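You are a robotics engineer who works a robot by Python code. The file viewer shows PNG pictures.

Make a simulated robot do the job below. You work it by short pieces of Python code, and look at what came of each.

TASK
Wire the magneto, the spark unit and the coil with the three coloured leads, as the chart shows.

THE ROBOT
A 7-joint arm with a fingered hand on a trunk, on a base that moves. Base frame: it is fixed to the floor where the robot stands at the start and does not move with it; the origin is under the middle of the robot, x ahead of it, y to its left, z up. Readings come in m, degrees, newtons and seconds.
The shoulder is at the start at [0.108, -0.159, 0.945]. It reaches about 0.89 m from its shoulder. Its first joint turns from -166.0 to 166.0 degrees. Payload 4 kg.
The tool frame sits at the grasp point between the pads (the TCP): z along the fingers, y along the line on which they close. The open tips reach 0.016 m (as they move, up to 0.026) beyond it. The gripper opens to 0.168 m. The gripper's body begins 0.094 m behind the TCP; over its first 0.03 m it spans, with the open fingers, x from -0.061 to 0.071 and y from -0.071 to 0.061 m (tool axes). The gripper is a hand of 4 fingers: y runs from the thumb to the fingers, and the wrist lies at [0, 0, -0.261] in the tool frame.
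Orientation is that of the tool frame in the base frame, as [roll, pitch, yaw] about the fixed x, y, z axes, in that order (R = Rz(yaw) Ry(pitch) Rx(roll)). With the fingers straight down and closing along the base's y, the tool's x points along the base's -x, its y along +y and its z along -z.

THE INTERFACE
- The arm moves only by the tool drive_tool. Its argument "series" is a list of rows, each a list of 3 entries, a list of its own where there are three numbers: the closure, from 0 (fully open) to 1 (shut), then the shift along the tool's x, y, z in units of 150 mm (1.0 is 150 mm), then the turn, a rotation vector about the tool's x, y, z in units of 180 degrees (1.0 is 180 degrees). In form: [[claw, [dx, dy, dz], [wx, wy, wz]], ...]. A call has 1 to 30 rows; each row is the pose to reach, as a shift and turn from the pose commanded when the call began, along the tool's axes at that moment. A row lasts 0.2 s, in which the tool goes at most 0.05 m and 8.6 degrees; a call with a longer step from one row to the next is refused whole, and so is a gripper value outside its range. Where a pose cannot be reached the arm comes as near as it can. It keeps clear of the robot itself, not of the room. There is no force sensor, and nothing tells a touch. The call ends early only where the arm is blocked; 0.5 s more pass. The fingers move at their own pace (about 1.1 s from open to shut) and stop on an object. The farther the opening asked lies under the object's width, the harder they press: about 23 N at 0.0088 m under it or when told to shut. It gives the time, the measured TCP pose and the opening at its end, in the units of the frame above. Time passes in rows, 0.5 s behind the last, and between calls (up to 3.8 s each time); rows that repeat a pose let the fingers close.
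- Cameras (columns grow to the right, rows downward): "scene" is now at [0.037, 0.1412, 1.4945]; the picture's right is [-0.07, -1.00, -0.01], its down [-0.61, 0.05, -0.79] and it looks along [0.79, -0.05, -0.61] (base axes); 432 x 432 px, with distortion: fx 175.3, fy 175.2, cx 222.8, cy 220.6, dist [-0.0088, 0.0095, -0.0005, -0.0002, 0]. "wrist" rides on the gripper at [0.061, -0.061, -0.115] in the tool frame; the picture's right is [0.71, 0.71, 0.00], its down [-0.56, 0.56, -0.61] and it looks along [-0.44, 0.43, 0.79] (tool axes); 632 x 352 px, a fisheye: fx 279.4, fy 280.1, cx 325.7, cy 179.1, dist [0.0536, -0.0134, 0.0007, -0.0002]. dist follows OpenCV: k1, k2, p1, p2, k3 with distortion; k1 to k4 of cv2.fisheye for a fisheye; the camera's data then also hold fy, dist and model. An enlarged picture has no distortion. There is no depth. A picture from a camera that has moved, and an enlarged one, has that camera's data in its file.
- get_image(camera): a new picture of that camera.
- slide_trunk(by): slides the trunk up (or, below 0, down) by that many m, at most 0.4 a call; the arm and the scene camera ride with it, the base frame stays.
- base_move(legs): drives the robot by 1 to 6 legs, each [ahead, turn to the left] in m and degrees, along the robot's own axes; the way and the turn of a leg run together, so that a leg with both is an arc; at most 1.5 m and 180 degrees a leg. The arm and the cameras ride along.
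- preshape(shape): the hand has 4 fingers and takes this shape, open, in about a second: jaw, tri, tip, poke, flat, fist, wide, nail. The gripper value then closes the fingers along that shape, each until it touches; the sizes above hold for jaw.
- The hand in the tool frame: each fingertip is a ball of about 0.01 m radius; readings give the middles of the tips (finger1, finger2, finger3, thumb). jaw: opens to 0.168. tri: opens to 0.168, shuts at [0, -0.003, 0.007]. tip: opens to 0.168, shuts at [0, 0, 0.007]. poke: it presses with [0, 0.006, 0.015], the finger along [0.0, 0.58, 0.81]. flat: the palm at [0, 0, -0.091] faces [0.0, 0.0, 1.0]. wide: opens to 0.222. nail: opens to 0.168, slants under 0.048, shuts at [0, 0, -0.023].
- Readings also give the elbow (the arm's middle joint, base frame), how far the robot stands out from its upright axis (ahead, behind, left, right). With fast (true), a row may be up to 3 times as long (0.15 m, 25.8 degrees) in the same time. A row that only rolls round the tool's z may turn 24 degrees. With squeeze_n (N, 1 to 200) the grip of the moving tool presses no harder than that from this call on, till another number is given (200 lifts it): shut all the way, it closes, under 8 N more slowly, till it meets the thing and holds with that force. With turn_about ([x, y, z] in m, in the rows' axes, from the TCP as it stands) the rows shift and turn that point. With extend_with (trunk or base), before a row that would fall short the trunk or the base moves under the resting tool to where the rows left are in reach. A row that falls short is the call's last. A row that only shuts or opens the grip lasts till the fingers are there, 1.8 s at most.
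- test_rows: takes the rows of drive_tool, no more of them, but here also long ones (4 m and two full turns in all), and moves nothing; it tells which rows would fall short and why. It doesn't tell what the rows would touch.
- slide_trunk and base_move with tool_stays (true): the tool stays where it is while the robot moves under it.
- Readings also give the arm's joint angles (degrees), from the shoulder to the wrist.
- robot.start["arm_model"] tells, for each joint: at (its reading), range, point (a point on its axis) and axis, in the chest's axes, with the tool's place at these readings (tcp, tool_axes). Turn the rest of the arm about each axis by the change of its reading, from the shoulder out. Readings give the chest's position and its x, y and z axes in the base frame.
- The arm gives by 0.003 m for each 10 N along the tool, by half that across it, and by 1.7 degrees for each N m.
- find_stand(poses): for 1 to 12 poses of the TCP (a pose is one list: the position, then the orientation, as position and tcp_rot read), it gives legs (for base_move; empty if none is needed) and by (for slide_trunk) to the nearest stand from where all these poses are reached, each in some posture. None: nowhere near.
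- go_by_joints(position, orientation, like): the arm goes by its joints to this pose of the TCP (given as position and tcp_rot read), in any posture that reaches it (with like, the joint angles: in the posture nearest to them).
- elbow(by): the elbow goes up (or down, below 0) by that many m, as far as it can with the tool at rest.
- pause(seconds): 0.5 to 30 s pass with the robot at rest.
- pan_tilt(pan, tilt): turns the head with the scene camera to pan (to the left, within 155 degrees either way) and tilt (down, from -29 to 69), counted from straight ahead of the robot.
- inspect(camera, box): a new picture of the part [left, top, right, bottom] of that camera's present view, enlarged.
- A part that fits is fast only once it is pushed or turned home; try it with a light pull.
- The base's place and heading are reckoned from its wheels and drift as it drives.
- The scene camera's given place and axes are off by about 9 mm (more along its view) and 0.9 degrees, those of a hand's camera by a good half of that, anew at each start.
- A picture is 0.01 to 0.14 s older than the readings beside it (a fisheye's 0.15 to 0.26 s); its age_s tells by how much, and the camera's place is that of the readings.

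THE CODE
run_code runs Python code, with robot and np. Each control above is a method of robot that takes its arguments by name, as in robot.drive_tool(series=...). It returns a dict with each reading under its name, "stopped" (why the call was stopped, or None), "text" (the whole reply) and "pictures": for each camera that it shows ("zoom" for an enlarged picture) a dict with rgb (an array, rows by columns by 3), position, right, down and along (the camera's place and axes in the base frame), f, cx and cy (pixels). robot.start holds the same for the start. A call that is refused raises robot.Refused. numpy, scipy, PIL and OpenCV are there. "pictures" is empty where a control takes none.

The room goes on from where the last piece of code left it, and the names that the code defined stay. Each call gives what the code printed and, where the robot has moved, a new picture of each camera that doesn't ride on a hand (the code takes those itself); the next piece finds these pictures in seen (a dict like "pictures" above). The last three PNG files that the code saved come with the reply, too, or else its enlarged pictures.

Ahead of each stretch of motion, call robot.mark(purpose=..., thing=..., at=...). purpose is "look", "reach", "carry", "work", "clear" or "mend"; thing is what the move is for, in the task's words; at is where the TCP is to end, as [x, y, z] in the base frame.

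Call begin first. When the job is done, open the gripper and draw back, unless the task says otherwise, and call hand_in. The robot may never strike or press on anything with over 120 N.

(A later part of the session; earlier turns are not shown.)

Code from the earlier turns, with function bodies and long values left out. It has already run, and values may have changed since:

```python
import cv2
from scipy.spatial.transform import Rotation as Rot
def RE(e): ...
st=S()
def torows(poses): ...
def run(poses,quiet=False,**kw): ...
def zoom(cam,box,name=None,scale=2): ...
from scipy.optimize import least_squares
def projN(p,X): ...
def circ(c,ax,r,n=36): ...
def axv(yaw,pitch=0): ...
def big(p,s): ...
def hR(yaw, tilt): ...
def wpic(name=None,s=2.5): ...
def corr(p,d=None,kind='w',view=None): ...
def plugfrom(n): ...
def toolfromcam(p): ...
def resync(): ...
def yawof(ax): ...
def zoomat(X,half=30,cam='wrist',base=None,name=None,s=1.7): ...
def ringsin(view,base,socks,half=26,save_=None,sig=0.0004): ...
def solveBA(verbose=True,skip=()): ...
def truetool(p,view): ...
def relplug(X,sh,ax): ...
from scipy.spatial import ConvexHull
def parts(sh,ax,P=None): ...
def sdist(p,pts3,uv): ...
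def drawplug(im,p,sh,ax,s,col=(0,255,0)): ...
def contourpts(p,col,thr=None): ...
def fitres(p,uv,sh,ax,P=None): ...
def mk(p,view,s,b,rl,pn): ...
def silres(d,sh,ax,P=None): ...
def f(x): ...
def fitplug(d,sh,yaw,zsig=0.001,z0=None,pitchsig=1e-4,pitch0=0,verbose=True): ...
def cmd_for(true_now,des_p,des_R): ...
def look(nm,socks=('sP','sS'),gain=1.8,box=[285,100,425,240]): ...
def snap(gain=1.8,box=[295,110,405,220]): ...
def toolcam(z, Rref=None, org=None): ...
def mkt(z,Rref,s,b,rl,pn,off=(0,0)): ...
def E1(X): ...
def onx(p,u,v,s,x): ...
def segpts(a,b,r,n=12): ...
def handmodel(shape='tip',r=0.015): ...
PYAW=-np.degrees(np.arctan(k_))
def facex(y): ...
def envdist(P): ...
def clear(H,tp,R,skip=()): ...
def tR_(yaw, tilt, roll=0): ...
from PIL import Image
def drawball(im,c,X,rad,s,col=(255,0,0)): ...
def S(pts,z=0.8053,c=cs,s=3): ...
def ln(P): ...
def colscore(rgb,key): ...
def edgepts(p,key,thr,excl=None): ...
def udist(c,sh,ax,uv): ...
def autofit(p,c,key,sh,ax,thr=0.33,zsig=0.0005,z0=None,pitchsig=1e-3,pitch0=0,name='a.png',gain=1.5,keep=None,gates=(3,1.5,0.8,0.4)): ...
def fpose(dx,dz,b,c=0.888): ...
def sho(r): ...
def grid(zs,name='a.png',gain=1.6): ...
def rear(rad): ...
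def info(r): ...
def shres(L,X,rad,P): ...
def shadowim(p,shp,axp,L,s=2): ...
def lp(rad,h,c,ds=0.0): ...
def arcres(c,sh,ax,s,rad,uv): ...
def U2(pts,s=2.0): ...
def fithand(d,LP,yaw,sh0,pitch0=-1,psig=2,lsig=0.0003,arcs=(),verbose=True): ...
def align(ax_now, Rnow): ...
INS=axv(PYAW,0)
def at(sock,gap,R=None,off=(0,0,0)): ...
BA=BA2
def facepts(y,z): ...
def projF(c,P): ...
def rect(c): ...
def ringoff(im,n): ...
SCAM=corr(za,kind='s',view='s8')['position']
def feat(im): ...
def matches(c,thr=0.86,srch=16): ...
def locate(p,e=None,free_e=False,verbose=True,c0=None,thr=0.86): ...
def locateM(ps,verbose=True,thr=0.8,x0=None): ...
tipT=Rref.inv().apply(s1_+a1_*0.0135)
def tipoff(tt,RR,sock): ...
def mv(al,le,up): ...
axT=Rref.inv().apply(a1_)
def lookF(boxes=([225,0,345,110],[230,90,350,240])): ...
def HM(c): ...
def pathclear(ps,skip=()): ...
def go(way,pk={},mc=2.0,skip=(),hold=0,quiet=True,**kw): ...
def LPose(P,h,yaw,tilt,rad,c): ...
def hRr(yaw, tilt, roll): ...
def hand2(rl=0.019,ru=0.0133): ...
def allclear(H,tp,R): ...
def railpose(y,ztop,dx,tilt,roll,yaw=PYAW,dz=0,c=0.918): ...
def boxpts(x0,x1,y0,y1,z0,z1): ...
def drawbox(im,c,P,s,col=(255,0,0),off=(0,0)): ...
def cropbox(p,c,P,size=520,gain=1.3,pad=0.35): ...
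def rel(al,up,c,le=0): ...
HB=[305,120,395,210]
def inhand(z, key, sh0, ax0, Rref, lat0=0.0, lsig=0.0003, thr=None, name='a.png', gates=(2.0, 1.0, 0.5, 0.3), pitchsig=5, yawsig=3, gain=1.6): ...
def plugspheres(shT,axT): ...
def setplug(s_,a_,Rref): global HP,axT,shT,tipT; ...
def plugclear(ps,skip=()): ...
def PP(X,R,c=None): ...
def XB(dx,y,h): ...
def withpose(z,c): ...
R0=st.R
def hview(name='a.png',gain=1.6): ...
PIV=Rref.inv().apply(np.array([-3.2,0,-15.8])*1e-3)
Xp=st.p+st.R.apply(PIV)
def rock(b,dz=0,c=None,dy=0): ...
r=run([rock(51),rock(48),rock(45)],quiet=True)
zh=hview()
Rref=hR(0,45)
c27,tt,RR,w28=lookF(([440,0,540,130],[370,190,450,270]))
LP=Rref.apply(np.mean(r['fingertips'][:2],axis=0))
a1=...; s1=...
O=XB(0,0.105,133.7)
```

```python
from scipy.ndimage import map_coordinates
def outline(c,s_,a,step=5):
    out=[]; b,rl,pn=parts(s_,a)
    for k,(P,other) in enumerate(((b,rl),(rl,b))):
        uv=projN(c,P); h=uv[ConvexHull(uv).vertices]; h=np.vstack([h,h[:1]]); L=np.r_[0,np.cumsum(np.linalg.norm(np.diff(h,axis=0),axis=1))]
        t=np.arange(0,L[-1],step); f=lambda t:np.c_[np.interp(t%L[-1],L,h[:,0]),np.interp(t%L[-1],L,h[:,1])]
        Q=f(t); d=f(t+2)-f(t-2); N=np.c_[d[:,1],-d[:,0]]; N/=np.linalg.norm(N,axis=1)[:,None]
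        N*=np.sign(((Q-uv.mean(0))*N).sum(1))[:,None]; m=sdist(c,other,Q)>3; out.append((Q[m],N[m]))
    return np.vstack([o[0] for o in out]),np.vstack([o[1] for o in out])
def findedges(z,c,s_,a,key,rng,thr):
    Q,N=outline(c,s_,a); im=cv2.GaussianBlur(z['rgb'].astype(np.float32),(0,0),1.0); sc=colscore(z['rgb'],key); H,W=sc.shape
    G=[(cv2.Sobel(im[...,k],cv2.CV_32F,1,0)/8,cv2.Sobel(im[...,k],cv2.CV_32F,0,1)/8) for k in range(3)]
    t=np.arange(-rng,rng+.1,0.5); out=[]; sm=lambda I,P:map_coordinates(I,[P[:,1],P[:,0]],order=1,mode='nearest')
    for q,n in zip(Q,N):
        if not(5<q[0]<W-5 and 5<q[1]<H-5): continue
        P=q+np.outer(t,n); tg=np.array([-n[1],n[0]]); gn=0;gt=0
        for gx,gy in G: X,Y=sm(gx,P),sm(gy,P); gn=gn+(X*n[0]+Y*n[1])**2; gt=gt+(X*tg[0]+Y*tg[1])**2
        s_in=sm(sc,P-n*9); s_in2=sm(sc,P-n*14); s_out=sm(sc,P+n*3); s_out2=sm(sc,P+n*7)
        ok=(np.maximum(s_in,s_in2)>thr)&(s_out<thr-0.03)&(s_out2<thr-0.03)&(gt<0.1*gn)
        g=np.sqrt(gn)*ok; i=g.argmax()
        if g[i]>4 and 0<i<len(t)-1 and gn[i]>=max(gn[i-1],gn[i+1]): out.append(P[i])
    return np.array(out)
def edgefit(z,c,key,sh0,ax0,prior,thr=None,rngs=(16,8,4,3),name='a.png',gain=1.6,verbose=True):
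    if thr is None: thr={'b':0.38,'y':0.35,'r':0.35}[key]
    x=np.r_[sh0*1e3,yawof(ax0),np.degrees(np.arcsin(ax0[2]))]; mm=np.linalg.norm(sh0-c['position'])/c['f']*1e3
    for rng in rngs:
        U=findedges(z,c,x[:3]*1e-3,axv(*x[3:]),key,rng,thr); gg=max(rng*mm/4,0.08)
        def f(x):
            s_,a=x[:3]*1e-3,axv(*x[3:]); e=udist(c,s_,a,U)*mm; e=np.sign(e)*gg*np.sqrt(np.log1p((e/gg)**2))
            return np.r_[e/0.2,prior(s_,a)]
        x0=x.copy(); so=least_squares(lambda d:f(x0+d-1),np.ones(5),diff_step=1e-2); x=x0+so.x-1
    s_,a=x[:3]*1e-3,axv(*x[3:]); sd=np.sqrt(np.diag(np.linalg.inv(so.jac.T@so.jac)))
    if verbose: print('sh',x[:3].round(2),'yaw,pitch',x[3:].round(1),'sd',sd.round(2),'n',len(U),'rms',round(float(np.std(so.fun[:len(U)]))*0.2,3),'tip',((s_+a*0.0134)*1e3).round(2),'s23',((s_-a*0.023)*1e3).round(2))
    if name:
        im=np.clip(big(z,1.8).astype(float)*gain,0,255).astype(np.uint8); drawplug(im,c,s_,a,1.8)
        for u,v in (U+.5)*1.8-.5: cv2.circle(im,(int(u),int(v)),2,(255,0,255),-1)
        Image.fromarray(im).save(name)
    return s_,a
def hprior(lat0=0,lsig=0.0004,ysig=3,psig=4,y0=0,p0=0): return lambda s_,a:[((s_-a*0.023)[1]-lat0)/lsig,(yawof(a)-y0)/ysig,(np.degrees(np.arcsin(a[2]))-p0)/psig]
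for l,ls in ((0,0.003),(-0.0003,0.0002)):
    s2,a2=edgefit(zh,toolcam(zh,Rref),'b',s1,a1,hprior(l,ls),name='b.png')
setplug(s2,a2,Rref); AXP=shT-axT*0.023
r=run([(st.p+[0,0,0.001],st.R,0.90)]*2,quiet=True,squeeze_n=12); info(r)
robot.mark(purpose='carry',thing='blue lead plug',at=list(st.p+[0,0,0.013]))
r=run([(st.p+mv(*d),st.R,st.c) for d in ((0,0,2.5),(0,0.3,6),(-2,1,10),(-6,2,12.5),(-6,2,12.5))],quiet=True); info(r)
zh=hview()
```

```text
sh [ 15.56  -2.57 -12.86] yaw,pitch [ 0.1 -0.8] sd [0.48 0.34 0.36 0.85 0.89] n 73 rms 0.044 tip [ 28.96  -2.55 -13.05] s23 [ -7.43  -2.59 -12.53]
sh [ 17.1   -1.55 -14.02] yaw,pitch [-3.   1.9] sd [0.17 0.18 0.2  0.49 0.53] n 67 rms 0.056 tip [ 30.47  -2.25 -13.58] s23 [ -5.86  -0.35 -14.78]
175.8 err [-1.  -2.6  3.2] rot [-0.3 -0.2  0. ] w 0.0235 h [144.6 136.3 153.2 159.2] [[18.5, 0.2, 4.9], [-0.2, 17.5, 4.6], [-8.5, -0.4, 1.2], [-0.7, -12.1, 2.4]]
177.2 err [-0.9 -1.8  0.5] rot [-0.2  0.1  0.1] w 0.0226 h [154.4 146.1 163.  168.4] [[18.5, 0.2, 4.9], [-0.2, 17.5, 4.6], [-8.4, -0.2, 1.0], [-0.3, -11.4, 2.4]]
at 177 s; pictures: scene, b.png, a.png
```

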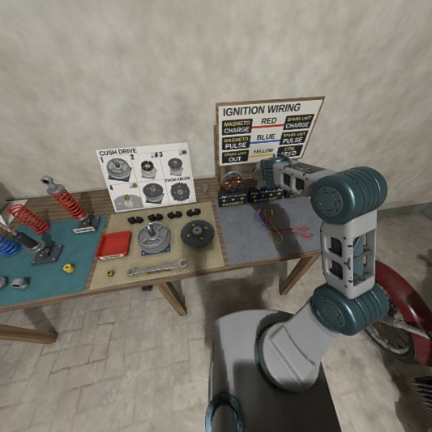

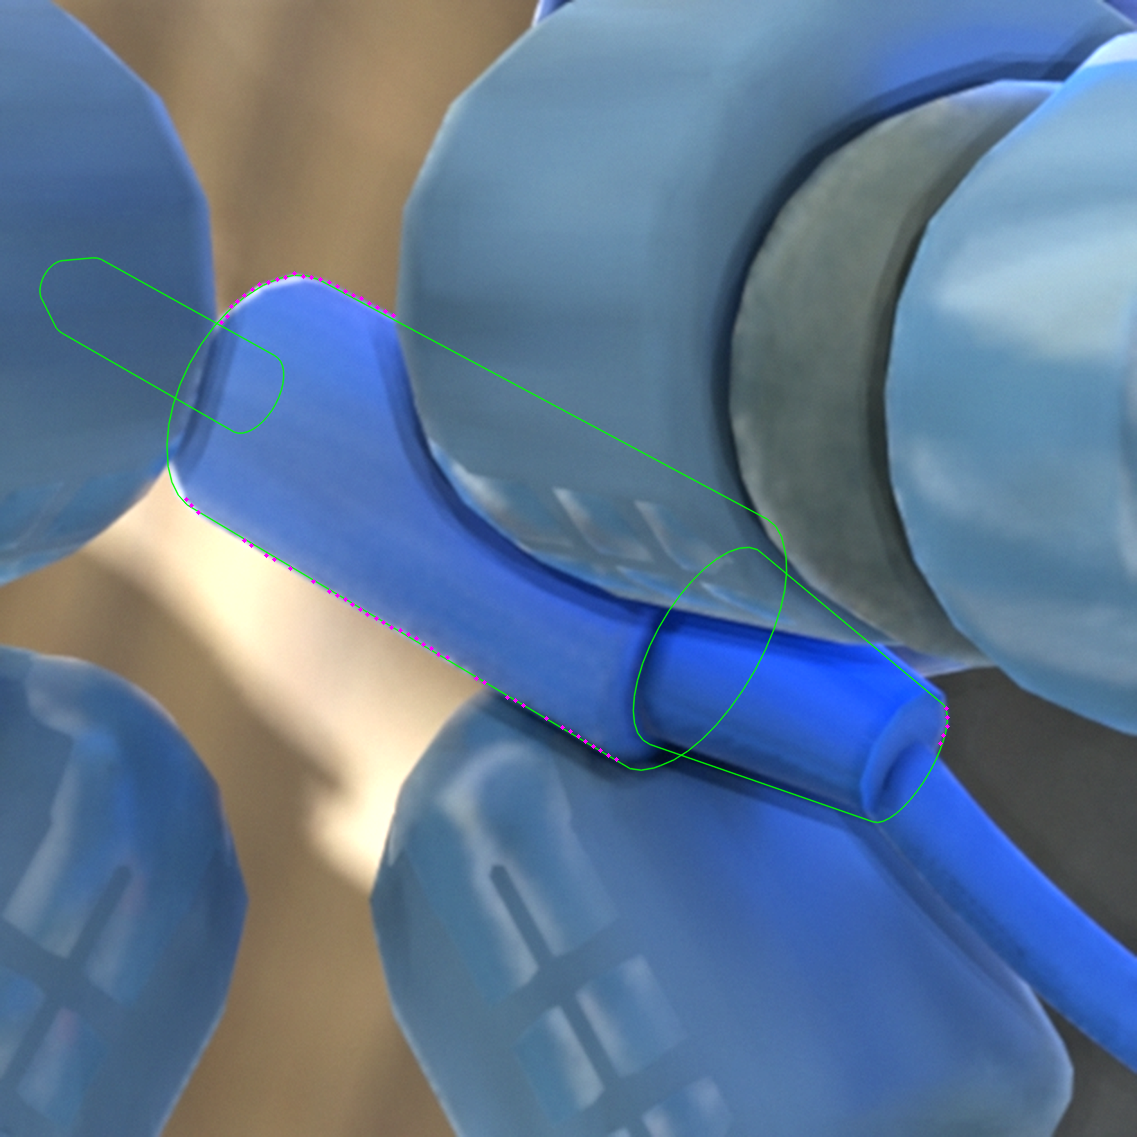

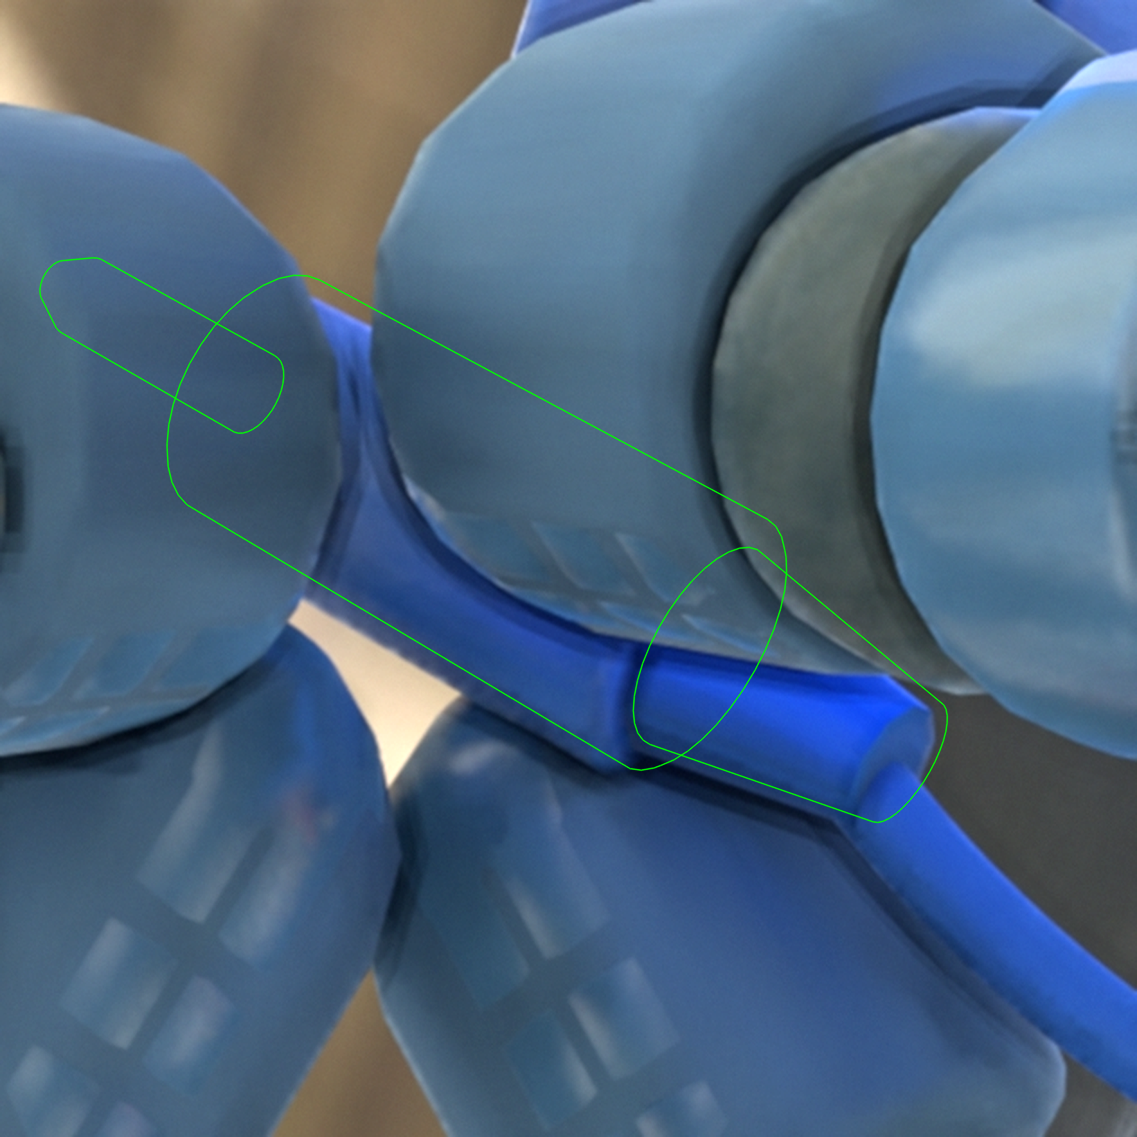

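```python
def handat(tips):
    S=[]
    for i,e in enumerate(([1,0,0],[0,1,0],[-1,0,0],[0,-1,0])):
        e=np.array(e,float); Z=np.array([0,0,1.]); t=np.array([tips[i]@e,tips[i][2]]); b=np.array([0.046,-0.102]); d=t-b; L=np.linalg.norm(d); l1,l2=0.0605,0.0612
        a=(l1**2-l2**2+L**2)/(2*L); h=np.sqrt(max(l1**2-a*a,0)); k=b+d/L*a+np.array([d[1],-d[0]])/L*h
        f=lambda q:e*q[0]+Z*q[1]
        S+=[segpts(e*0.043-Z*0.118,e*0.043-Z*0.135,0.018,3),segpts(f(b),f(k),0.011),segpts(f(k),f(t),0.0105)]
    for a in np.linspace(0,2*np.pi,16,endpoint=False): S.append(segpts([0.029*np.cos(a),0.029*np.sin(a),-0.102],[0.029*np.cos(a),0.029*np.sin(a),-0.145],0.011,5))
    S+=[segpts([0,0,-0.15],[0,0,-0.21],0.036,5),np.array([[0,0,-0.261,0.062],[0.066,-0.066,-0.125,0.018]])]
    return np.vstack(S)
HH=handat(np.array(r['fingertips']))
def vis(X,p,R,H):
    C=R.apply(H[:,:3])+p; d=SCAM-X; d/=np.linalg.norm(d); v=C-X; t=np.maximum(v@d,0); return round(float((np.linalg.norm(v-np.outer(t,d),axis=1)-H[:,3]).min())*1e3,1)
for sock in ('mC','mP','sP','sC','sO','cF'):
    for roll in (0,-15,-25,-35,-45):
        R=hRr(PYAW,45,roll); p=at(sock,0.002,R); tip=p+R.apply(tipT); a=R.apply(axT)
        t=robot.test_rows(series=torows([(p,R,st.c)]))['text'][:22]
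        print(sock,roll,[vis(tip-a*s*1e-3,p,R,HH) for s in (-2,0,7,13,20)],clear(HH,at(sock,-0.0134,R),R),clear(HH,p,R,skip=('mag','sp','coilbox')),t)
```

```text
mC 0 [-10.1, -9.1, -9.8, -10.3, -10.6] (np.float64(-0.8), 'mag') (np.float64(28.2), 'stator') every row is in reach

mC -15 [-9.0, -8.4, -8.5, -5.7, -1.0] (np.float64(-0.8), 'mag') (np.float64(29.7), 'stator') every row is in reach

mC -25 [-4.0, -4.5, -5.3, -3.8, -0.6] (np.float64(-0.8), 'mag') (np.float64(29.5), 'stator') every row is in reach

mC -35 [0.0, -0.6, -2.1, -1.4, -2.8] (np.float64(-0.8), 'mag') (np.float64(24.1), 'table') every row is in reach

mC -45 [3.1, 2.4, 0.9, -1.6, -5.1] (np.float64(-0.8), 'mag') (np.float64(17.3), 'table') every row is in reach

mP 0 [-7.5, -7.4, -8.8, -9.4, -8.1] (np.float64(-0.8), 'mag') (np.float64(31.0), 'stator') every row is in reach

mP -15 [-7.1, -6.8, -7.2, -5.2, -0.8] (np.float64(-0.8), 'mag') (np.float64(31.2), 'stator') every row is in reach

mP -25 [-2.3, -2.7, -3.9, -2.9, -1.4] (np.float64(-0.8), 'mag') (np.float64(30.3), 'table') every row is in reach

mP -35 [1.5, 0.8, -0.8, -0.4, -3.6] (np.float64(-0.8), 'mag') (np.float64(24.1), 'table') every row is in reach

mP -45 [4.5, 3.8, 1.7, -2.1, -5.9] (np.float64(-0.8), 'mag') (np.float64(17.3), 'table') every row is in reach

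sP 0 [-8.8, -8.8, -9.8, -6.8, -2.6] (np.float64(-0.9), 'sp') (np.float64(27.5), 'blue') every row is in reach

sP -15 [-4.2, -4.4, -5.4, -4.3, -0.5] (np.float64(-0.9), 'sp') (np.float64(25.7), 'blue') every row is in reach

sP -25 [0.2, -0.3, -2.2, -1.7, -2.4] (np.float64(-0.9), 'sp') (np.float64(26.9), 'blue') every row is in reach

sP -35 [3.5, 2.7, 0.9, -0.8, -4.6] (np.float64(-0.9), 'sp') (np.float64(24.1), 'table') every row is in reach

sP -45 [6.3, 5.6, 1.6, -2.4, -6.7] (np.float64(-0.9), 'sp') (np.float64(17.3), 'table') every row is in reach

sC 0 [-8.3, -8.5, -7.8, -6.6, -1.9] (np.float64(-0.8), 'sp') (np.float64(24.4), 'blue') every row is in reach

sC -15 [-0.6, -1.2, -3.1, -2.8, -1.4] (np.float64(-0.8), 'sp') (np.float64(25.8), 'blue') every row is in reach

sC -25 [3.1, 2.2, 0.1, -0.1, -3.5] (np.float64(-0.8), 'sp') (np.float64(25.7), 'blue') every row is in reach

sC -35 [5.9, 5.1, 2.9, -1.2, -5.6] (np.float64(-0.8), 'sp') (np.float64(24.1), 'table') every row is in reach

sC -45 [8.2, 6.9, 2.0, -2.2, -7.1] (np.float64(-0.8), 'sp') (np.float64(17.3), 'table') every row is in reach

sO 0 [-6.8, -6.8, -6.8, -6.2, -1.9] (np.float64(-0.8), 'sp') (np.float64(27.3), 'blue') every row is in reach

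sO -15 [0.9, 0.2, -2.0, -2.1, -1.8] (np.float64(-0.8), 'sp') (np.float64(30.3), 'blue') every row is in reach

sO -25 [4.3, 3.4, 1.1, 0.2, -4.0] (np.float64(-0.8), 'sp') (np.float64(28.1), 'coil') every row is in reach

sO -35 [7.1, 6.2, 3.0, -1.2, -5.9] (np.float64(-0.8), 'sp') (np.float64(24.1), 'table') every row is in reach

sO -45 [8.7, 7.3, 2.4, -1.9, -7.0] (np.float64(-0.8), 'sp') (np.float64(17.3), 'table') every row is in reach

cF 0 [-4.0, -4.2, -5.1, -5.2, -1.7] (np.float64(-0.8), 'coilbox') (np.float64(22.2), 'coil') every row is in reach

cF -15 [3.2, 2.4, -0.3, -0.9, -2.5] (np.float64(-0.8), 'coilbox') (np.float64(24.1), 'coil') every row is in reach

cF -25 [6.1, 5.2, 2.6, 0.1, -4.5] (np.float64(-0.8), 'coilbox') (np.float64(22.6), 'coil') every row is in reach

cF -35 [8.8, 7.9, 3.4, -0.9, -6.0] (np.float64(-0.8), 'coilbox') (np.float64(22.6), 'coil') every row is in reach

cF -45 [9.6, 8.2, 3.1, -1.2, -6.3] (np.float64(-0.8), 'coilbox') (np.float64(17.3), 'table') every row is in reach
at 177 s; pictures: scene
```

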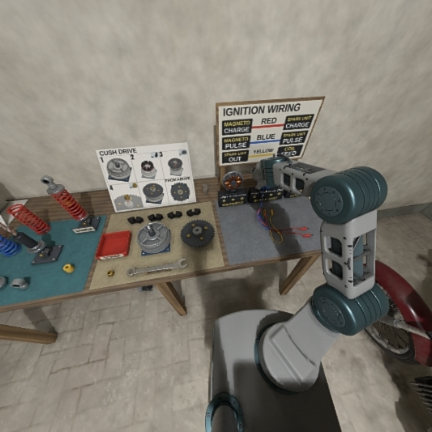

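```python
s3,a3=edgefit(zh,toolcam(zh,Rref),'b',s2+[0.0005,0,0.0003],axv(-1,0),hprior(-0.0006,0.0005,1,1,-1,0),name='b.png',rngs=(12,8,4,3))
sA=np.array([17.3,-1.1,-14.0])*1e-3
setplug(s3,a3,Rref); AXP=shT-axT*0.023
def Rfor(roll):
    # hand's turn that lays the held plug along the socket's axis, at this roll
    a=Rref.apply(axT); y0,p0_=yawof(a),np.degrees(np.arcsin(a[2]))
    return Rot.from_euler('z',PYAW,degrees=True)*Rot.from_euler('x',-roll,degrees=True)*Rot.from_euler('y',p0_,degrees=True)*Rot.from_euler('z',-y0,degrees=True)*Rref
def pathclear(ps,skip=()):
    H=lambda c: HOLD if HOLD is not None else HM(c)
    return min((clear(H(c),p,R,skip)+(i,) for i,(p,R,c) in enumerate(ps)),key=lambda a:a[0])
HOLD=np.vstack([HH,HP])
Rins=Rfor(-40); print(Rins.apply(axT),INS)
pre=at('mP',0.004)+[0.0005,0.0012,-0.0008]
way=[PP(XB(-28,0.113,146),Rfor(12)),PP(XB(-52,0.150,112),Rfor(-10)),PP(XB(-54,0.190,64),Rfor(-32)),(pre-INS*0.006+[0,0,0.001],Rins,st.c),(pre,Rins,st.c)]
robot.mark(purpose='carry',thing='blue lead plug to magneto PULSE',at=list(pre))
r=go(way,pk=dict(v=0.016),hold=3,mc=2.0)
def sview(sock,name='c.png',tt=None,RR=None):
    z=zoomat(BA['L'][sock],12,'scene'); c=corr(z,kind='s',view='s8'); im=big(z,2.6)
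    Image.fromarray(im).save(name); return z
w29=wpic('a.png',2); zs29=sview('mP')
```

```text
sh [ 16.62  -1.14 -13.19] yaw,pitch [-0.8  0.4] sd [0.29 0.49 0.54 0.68 0.75] n 50 rms 0.052 tip [ 30.02  -1.33 -13.1 ] s23 [ -6.38  -0.82 -13.33]
[ 0.9998 -0.0196 -0.    ] [ 0.9998 -0.0196  0.    ]
rows 14 clearance (np.float64(3.4), 'mag', 13)
180.7 err [-1.  -0.7  0.6] rot [ 0.2  0.1 -0.2] w 0.0225 h [37.1 54.2 61.7 53.3] [[18.5, 0.2, 4.9], [-0.2, 17.5, 4.6], [-8.4, -0.2, 1.0], [-0.3, -11.4, 2.4]]
at 181 s; pictures: scene, b.png, a.png, c.png
```

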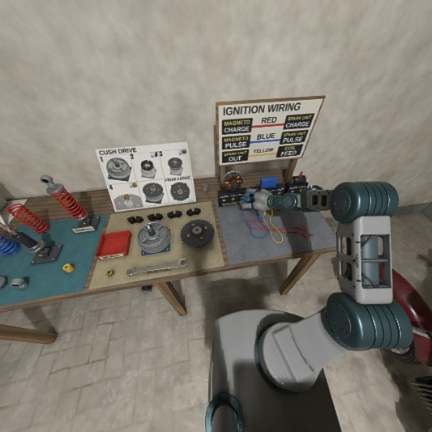

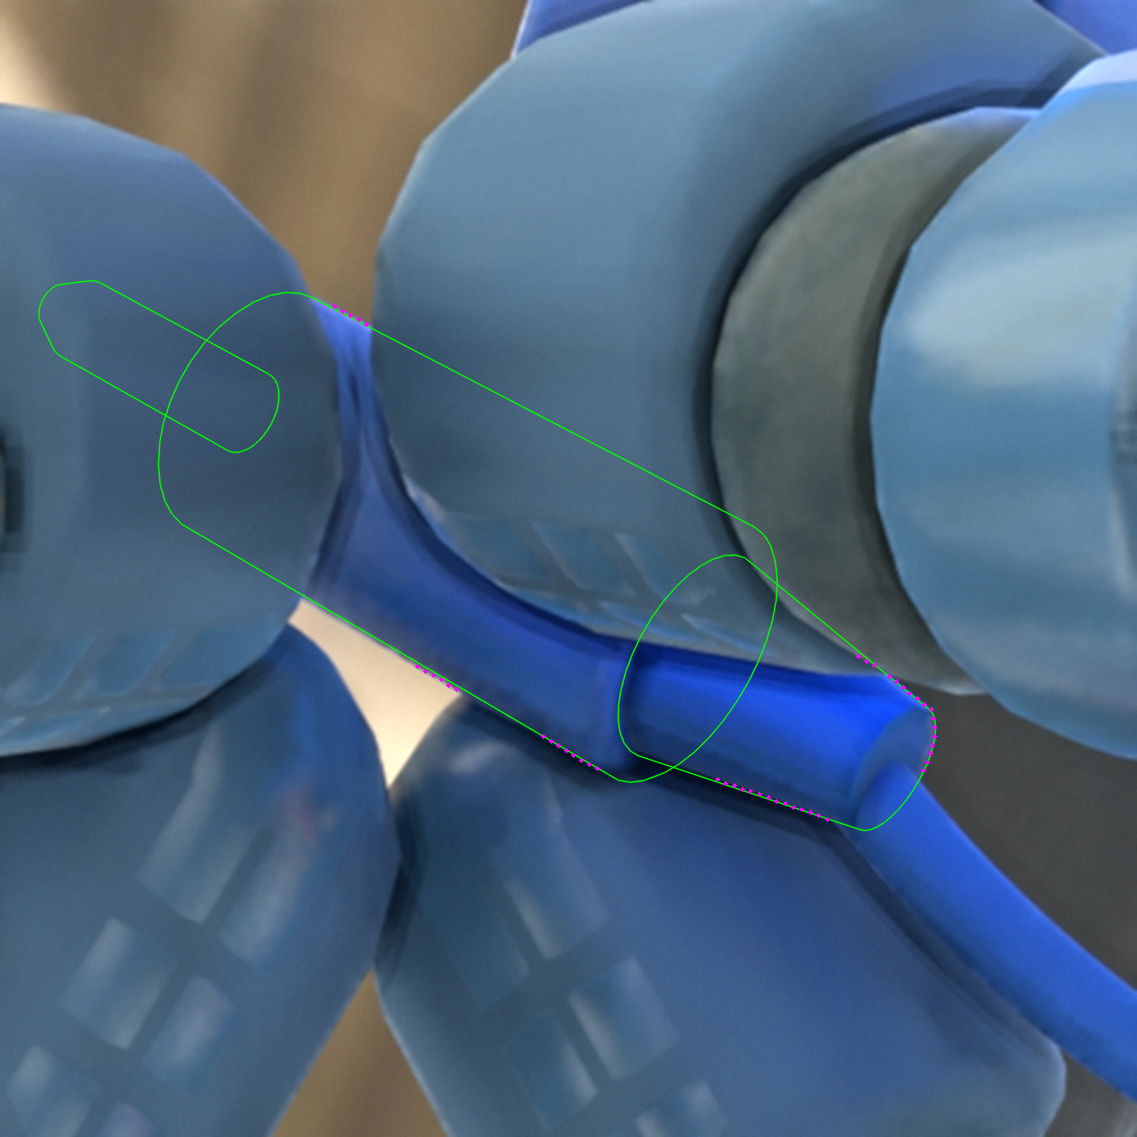

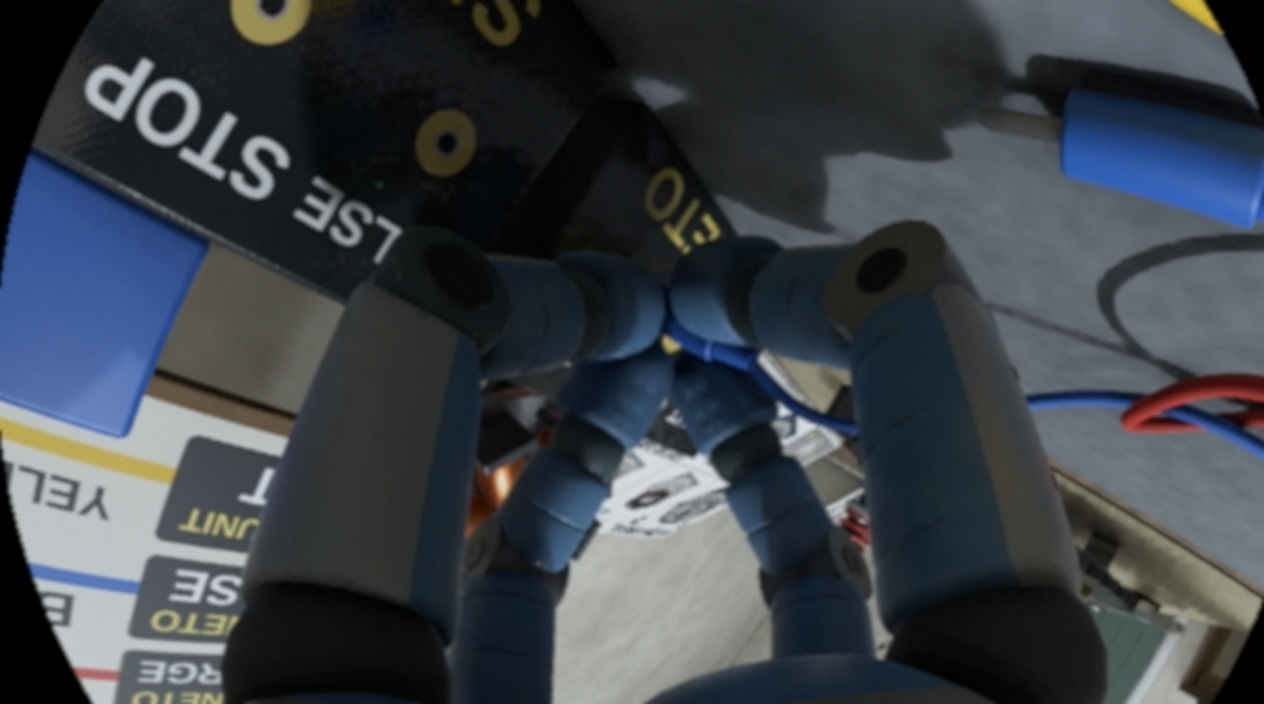

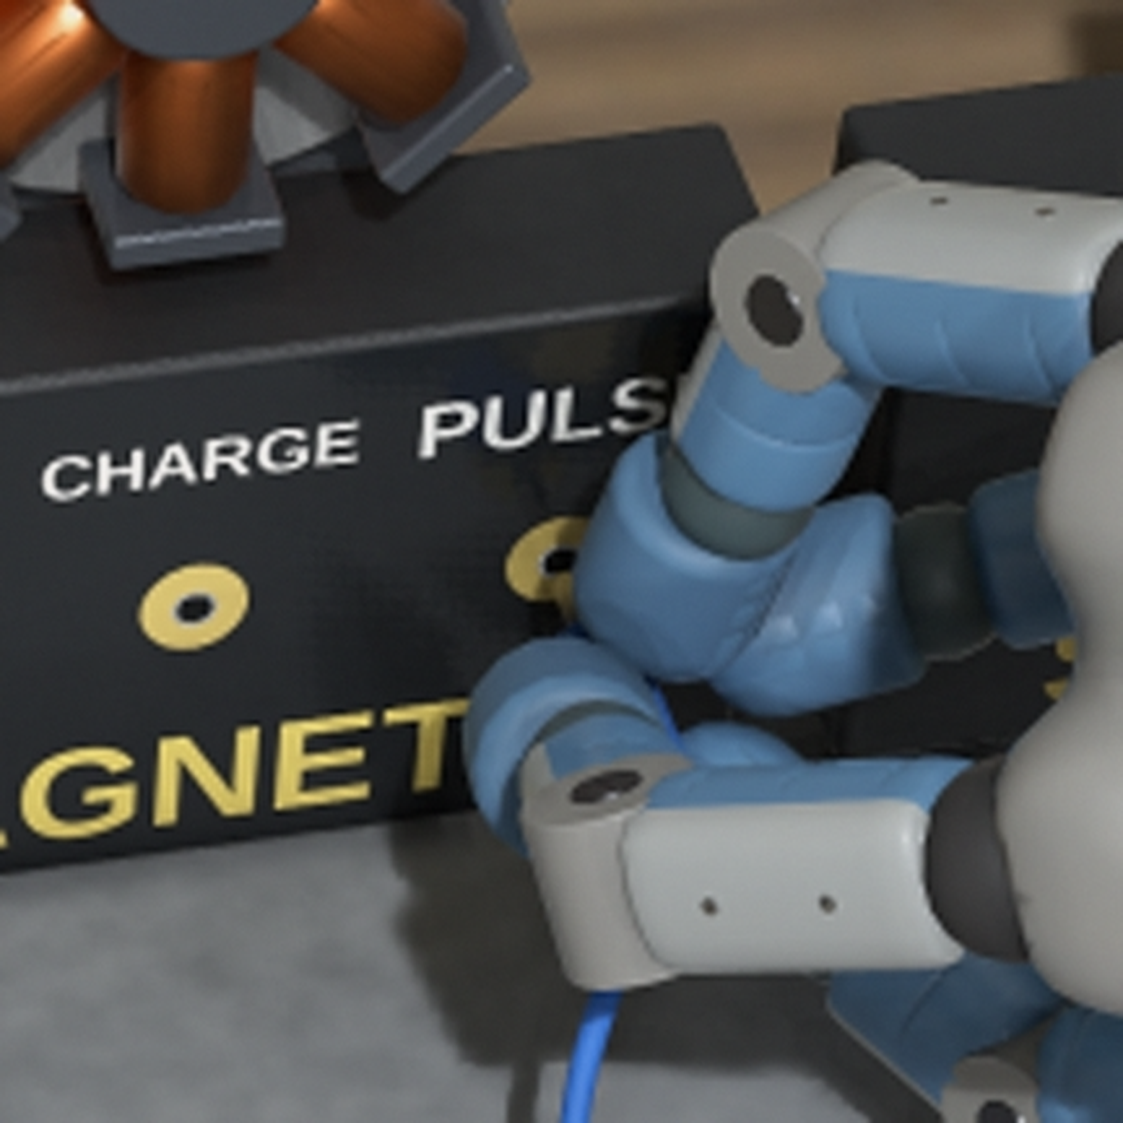

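```python
zh=zoom('wrist',HB)
s3,a3=edgefit(zh,toolcam(zh,Rref),'b',s3,a3,hprior(-0.0006,0.0005,1,1,-1,0),name='b.png',rngs=(8,4,3),gain=2.2); setplug(s3,a3,Rref)
FB=([150,0,290,130],[280,0,400,130],[40,0,170,130])
c29,tt,RR,w29=lookF(FB); print('true-cmd',((tt-st.p)*1e3).round(2),np.degrees((RR*st.R.inv()).as_rotvec()).round(2)); o=tipoff(tt,RR,'mP')
def scenefix(z,refs):
    # shift the scene zoom's camera so that the named rings fall where the map has them
    c=corr(z,kind='s',view='s8'); f=z['rgb'].astype(float); Y=np.clip((f[...,0]+f[...,1])/2-f[...,2]-25,0,None); offs=[]
    for n in refs:
        u,v=projN(c,BA['L'][n][None])[0]; yy,xx=np.mgrid[:Y.shape[0],:Y.shape[1]]; m=((xx-u)**2+(yy-v)**2<(0.0115*c['f']/np.linalg.norm(BA['L'][n]-c['position']))**2)*(Y>0.5*Y.max())*1.0
        m=cv2.GaussianBlur(m,(0,0),0.7); offs.append([(m*xx).sum()/m.sum()-u,(m*yy).sum()/m.sum()-v])
    print('ring offs px',np.round(offs,2).tolist(),'f',round(c['f'])); d=np.mean(offs,axis=0); c['cx']=c['cx']+d[0]; c['cy']=c['cy']+d[1]; return c
def sover(sock,refs,tt,RR,name='a.png',z=None,half=45,gain=1.5):
    z=z or zoomat(BA['L'][sock],12,'scene'); c=scenefix(z,refs); u,v=projN(c,BA['L'][sock][None])[0]; s=8; x0,y0=int(u-half),int(v-half+10)
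    crop=z['rgb'][y0:y0+2*half,x0:x0+2*half]; A=np.clip(np.array(Image.fromarray(crop).resize((2*half*s,2*half*s),Image.BICUBIC)).astype(float)*gain,0,255).astype(np.uint8); B=A.copy()
    c2=dict(c); c2['cx']=c['cx']-x0; c2['cy']=c['cy']-y0
    drawplug(B,c2,tt+RR.apply(shT),RR.apply(axT),s)
    for rad in (0.0022,0.0075):
        uv=(projN(c2,circ(BA['L'][sock],INS,rad))+.5)*s-.5; cv2.polylines(B,[(uv*16).astype(np.int32)],True,(255,0,0),1,cv2.LINE_AA,4)
    Image.fromarray(np.hstack([A,B])).save(name); return c2,s
c2,s_=sover('mP',['mC'],tt,RR)
```

```text
sh [ 16.74  -1.   -13.63] yaw,pitch [-0.8  0.2] sd [0.34 0.55 0.52 0.7  0.73] n 33 rms 0.062 tip [ 30.14  -1.19 -13.58] s23 [ -6.25  -0.66 -13.71]
n 28 rings 2 y 0.06 0.226 shift [-1.42  0.1   1.34] sd [0.18 0.16 0.27] rot [-0.04  0.01  0.03] rms 0.58
true-cmd [-0.53 -0.99  1.73] [ 0.28  0.13 -0.16]
tip along,left,up [-3.92  0.59  0.62] yaw,pitch err -0.1 -0.3
ring offs px [[-0.22, -0.35]] f 2745
at 181 s; pictures: b.png, a.png
```

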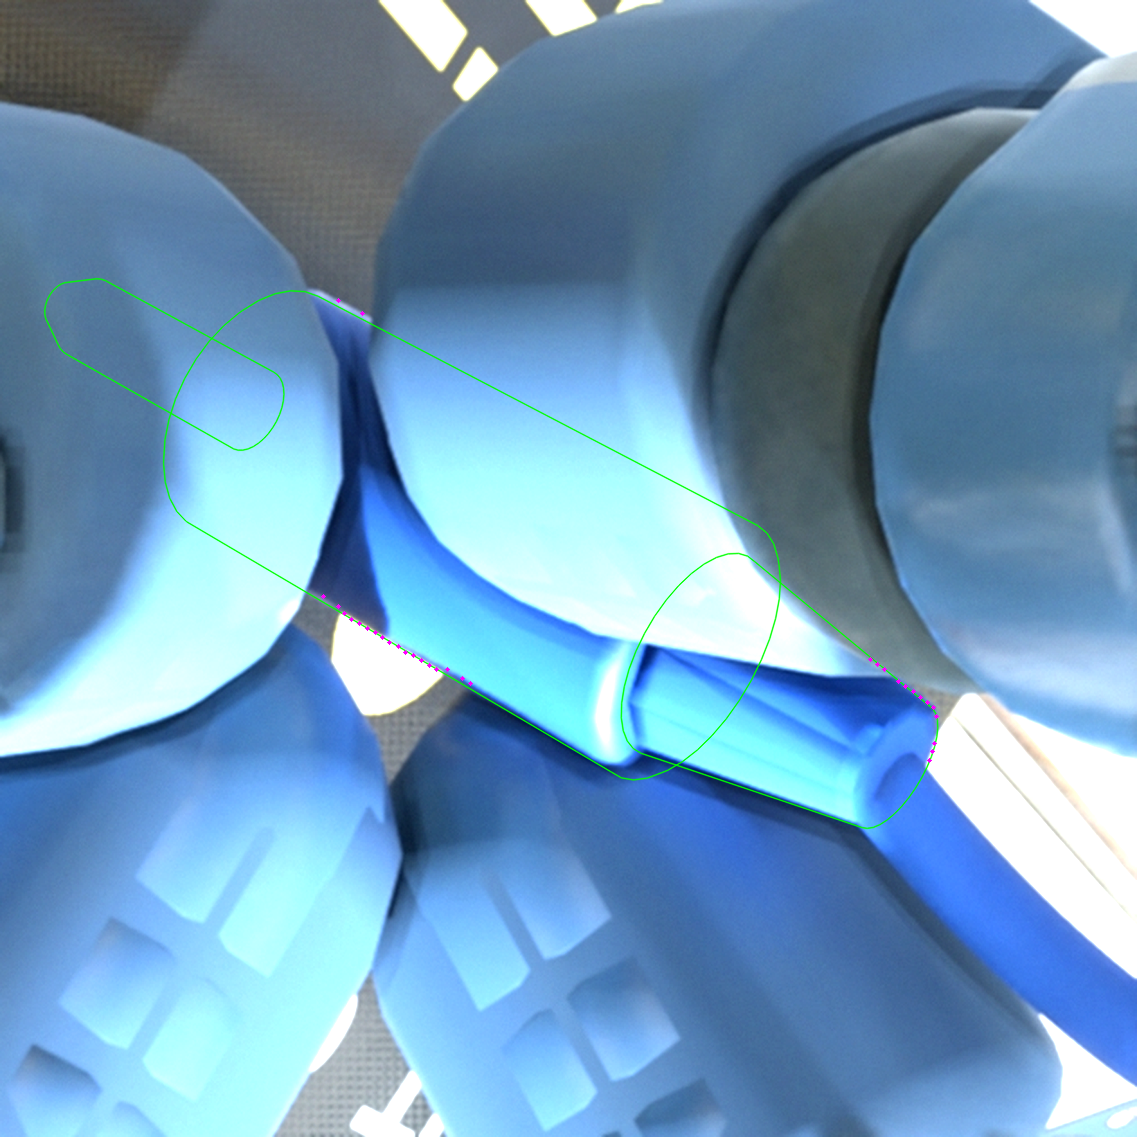

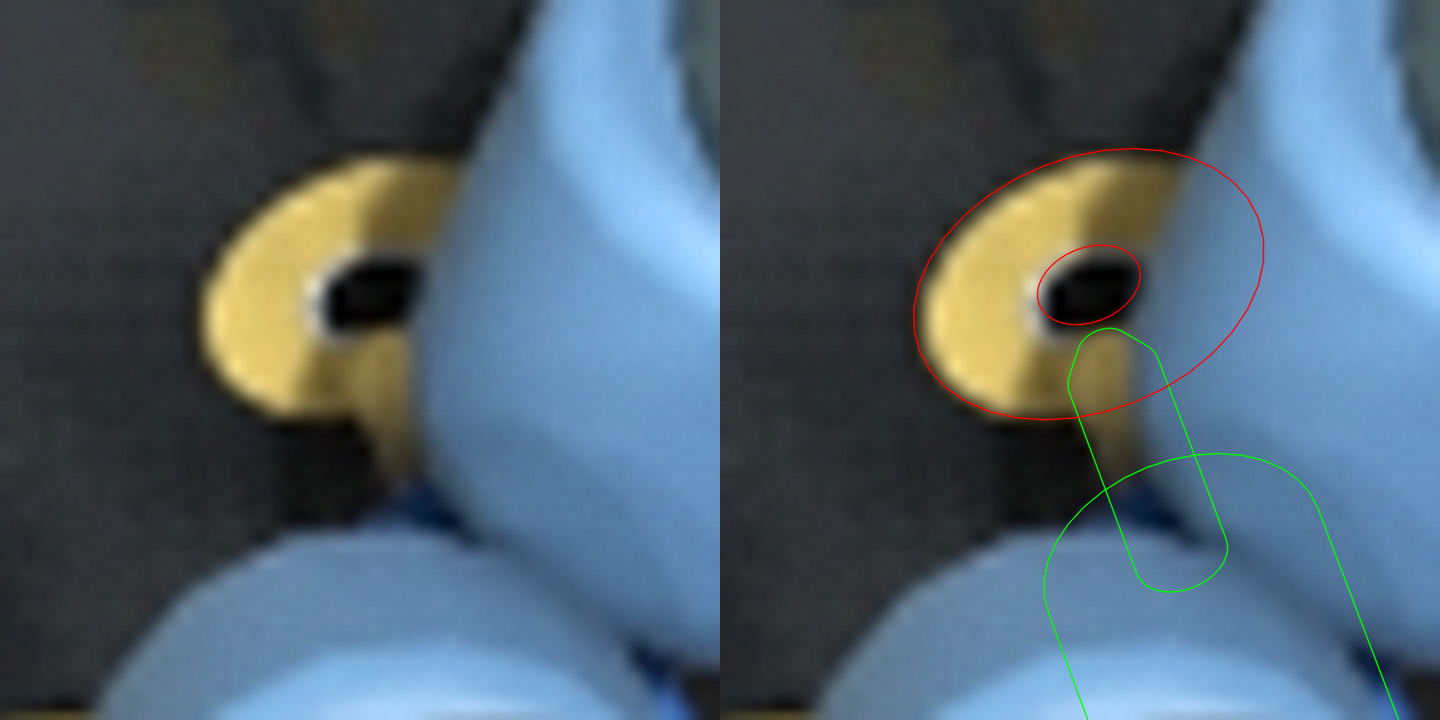

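```python
robot.mark(purpose='work',thing='blue lead plug into magneto PULSE',at=list(st.p+mv(17.5,-0.55,-0.5)))
p0=st.p.copy()
r=run([(p0+mv(*d),st.R,st.c) for d in ((1,-0.4,-0.4),(2.4,-0.55,-0.5),(3.3,-0.55,-0.5),(3.3,-0.55,-0.5))],quiet=True); info(r)
c29,tt,RR,w29=lookF(FB); print('true-cmd',((tt-st.p)*1e3).round(2),np.degrees((RR*st.R.inv()).as_rotvec()).round(2)); o=tipoff(tt,RR,'mP')
c2,s_=sover('mP',['mC'],tt,RR)
```

```text
181.6 err [-0.6 -0.5 -0.3] rot [ 0.2  0.1 -0.2] w 0.0225 h [35.7 52.8 60.3 51.9] [[18.5, 0.2, 4.9], [-0.2, 17.5, 4.6], [-8.4, -0.2, 1.0], [-0.3, -11.4, 2.4]]
n 27 rings 2 y 0.06 0.226 shift [-0.7  -0.09  1.21] sd [0.18 0.16 0.26] rot [0.02 0.03 0.02] rms 0.53
true-cmd [-0.82 -0.19  1.28] [ 0.26  0.1  -0.1 ]
tip along,left,up [-0.92  0.86 -0.31] yaw,pitch err -0.0 -0.2
ring offs px [[-0.05, -0.4]] f 2745
at 182 s; pictures: scene, a.png
```

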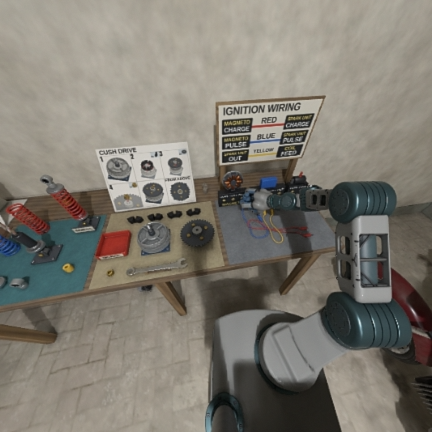

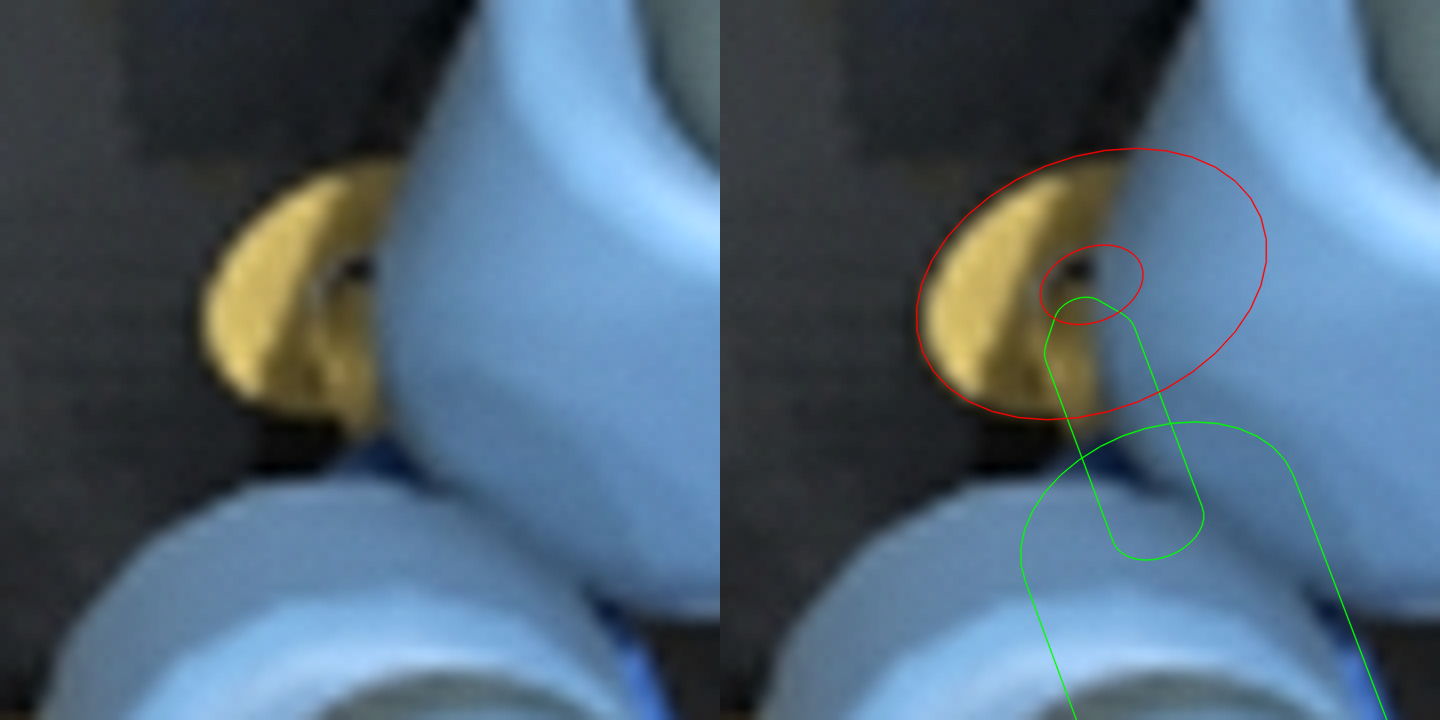

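```python
p0=st.p.copy()
r=run([(p0+mv(*d),st.R,st.c) for d in ((0.2,-0.9,0.2),(0.9,-0.95,0.25),(0.9,-0.95,0.25))],quiet=True); info(r)
c29,tt,RR,w29=lookF(FB); print('true-cmd',((tt-st.p)*1e3).round(2),np.degrees((RR*st.R.inv()).as_rotvec()).round(2)); o=tipoff(tt,RR,'mP')
c2,s_=sover('mP',['mC'],tt,RR)
```

```text
182.4 err [-0.5 -1.   0.4] rot [ 0.2  0.1 -0.1] w 0.0225 h [36.6 53.7 61.2 52.8] [[18.5, 0.2, 4.9], [-0.2, 17.5, 4.6], [-8.4, -0.2, 1.0], [-0.3, -11.4, 2.4]]
n 26 rings 2 y 0.06 0.219 shift [-3.42 -1.23  1.26] sd [0.17 0.17 0.26] rot [-0.    0.04  0.09] rms 0.58
true-cmd [-1.08 -1.32  1.15] [ 0.27  0.14 -0.07]
tip along,left,up [-0.28 -1.2  -0.22] yaw,pitch err 0.0 -0.3
ring offs px [[-0.5, -0.25]] f 2745
at 182 s; pictures: scene, a.png
```

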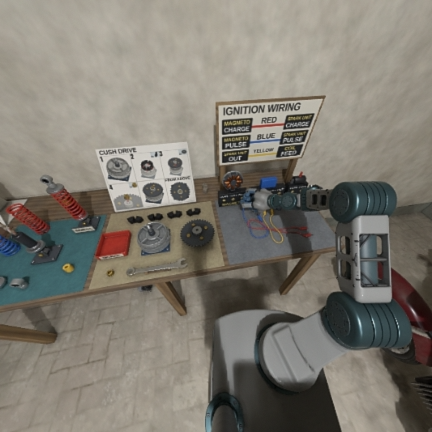

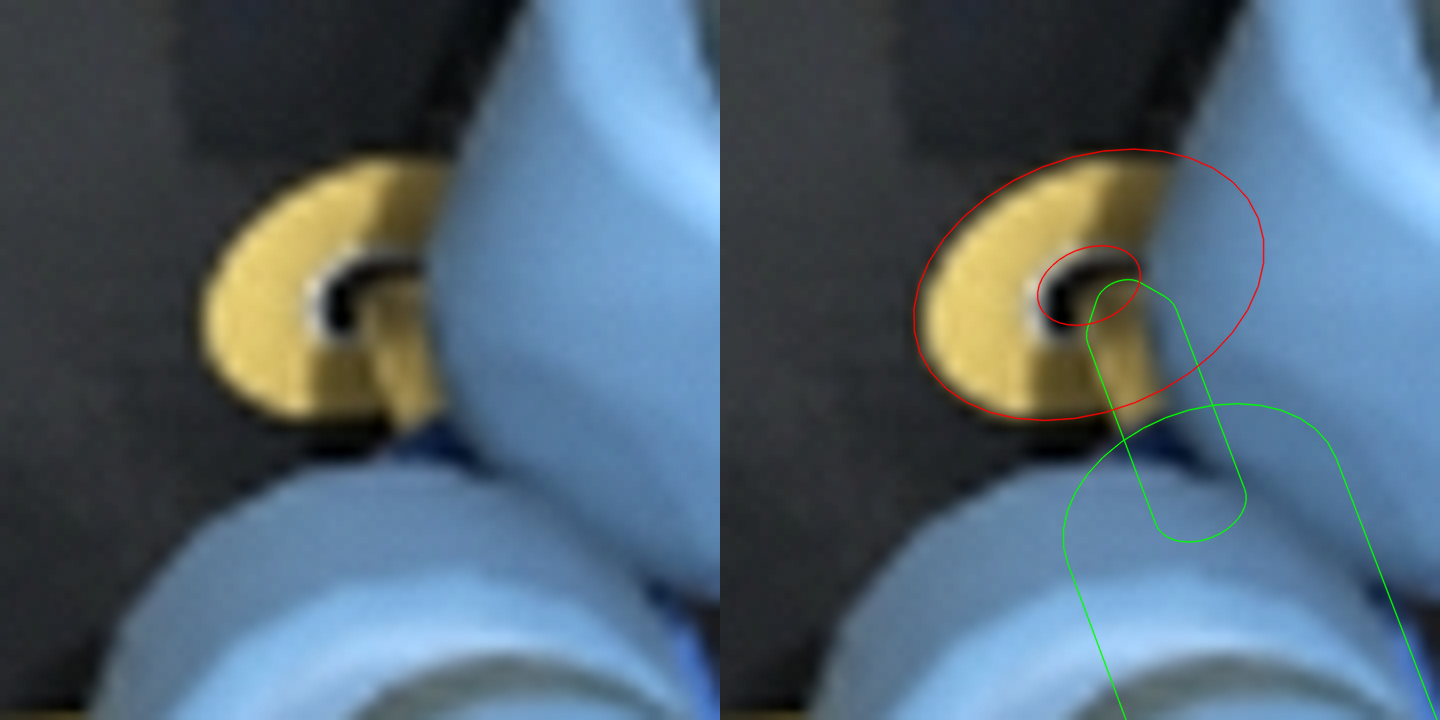

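```python
for i in range(2):
    c29,tt,RR,w29=lookF(FB); print('true-cmd',((tt-st.p)*1e3).round(2)); o=tipoff(tt,RR,'mP')
    if i==0: r=robot.pause(seconds=0.5); print(r['clock'],r['joint angles'] if 'joint angles' in r else '')
c2,s_=sover('mP',['mC'],tt,RR); print(r['text'])
```

```text
n 26 rings 2 y 0.06 0.219 shift [-3.42 -1.23  1.26] sd [0.17 0.17 0.26] rot [-0.    0.04  0.09] rms 0.58
true-cmd [-1.08 -1.32  1.15]
tip along,left,up [-0.28 -1.2  -0.22] yaw,pitch err 0.0 -0.3
182.9 [68.2, -69.4, 43.5, 97.5, -35.5, -8.1, -117.4]
n 26 rings 2 y 0.06 0.219 shift [-2.5  -1.17  1.2 ] sd [0.17 0.17 0.26] rot [0.01 0.04 0.1 ] rms 0.55
true-cmd [-0.23 -1.28  1.08]
tip along,left,up [ 0.57 -1.15 -0.28] yaw,pitch err -0.0 -0.3
ring offs px [[-0.29, -0.33]] f 2745
clock: 182.9
position: [1.0308, 0.1949, 0.8579]
tcp_rot: [172.3, 57.1, -156.8]
width: 0.0225
shape: jaw
fingertips: [[0.0185, 0.0002, 0.0049], [-0.0002, 0.0175, 0.0046], [-0.0084, -0.0002, 0.001], [-0.0003, -0.0114, 0.0024]]
joint angles: [68.2, -69.4, 43.5, 97.5, -35.5, -8.1, -117.4]
elbow: [0.6413, 0.0735, 1.1896]
trunk travel left (down, up): [-0.508, 0.082]
robot x, y, heading: [0.3505, 0.2887, -11.9]
stands out: [0.714, 0.261, 0.267, 0.267]
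chest position: [0.3511, 0.285, 1.0214]
chest axes: [[0.9787, -0.2054, 0.0], [0.2054, 0.9787, 0.0], [0.0, 0.0, 1.0]]
head pan, tilt: [0.1, 50.1]
at 183 s; pictures: scene, a.png
```

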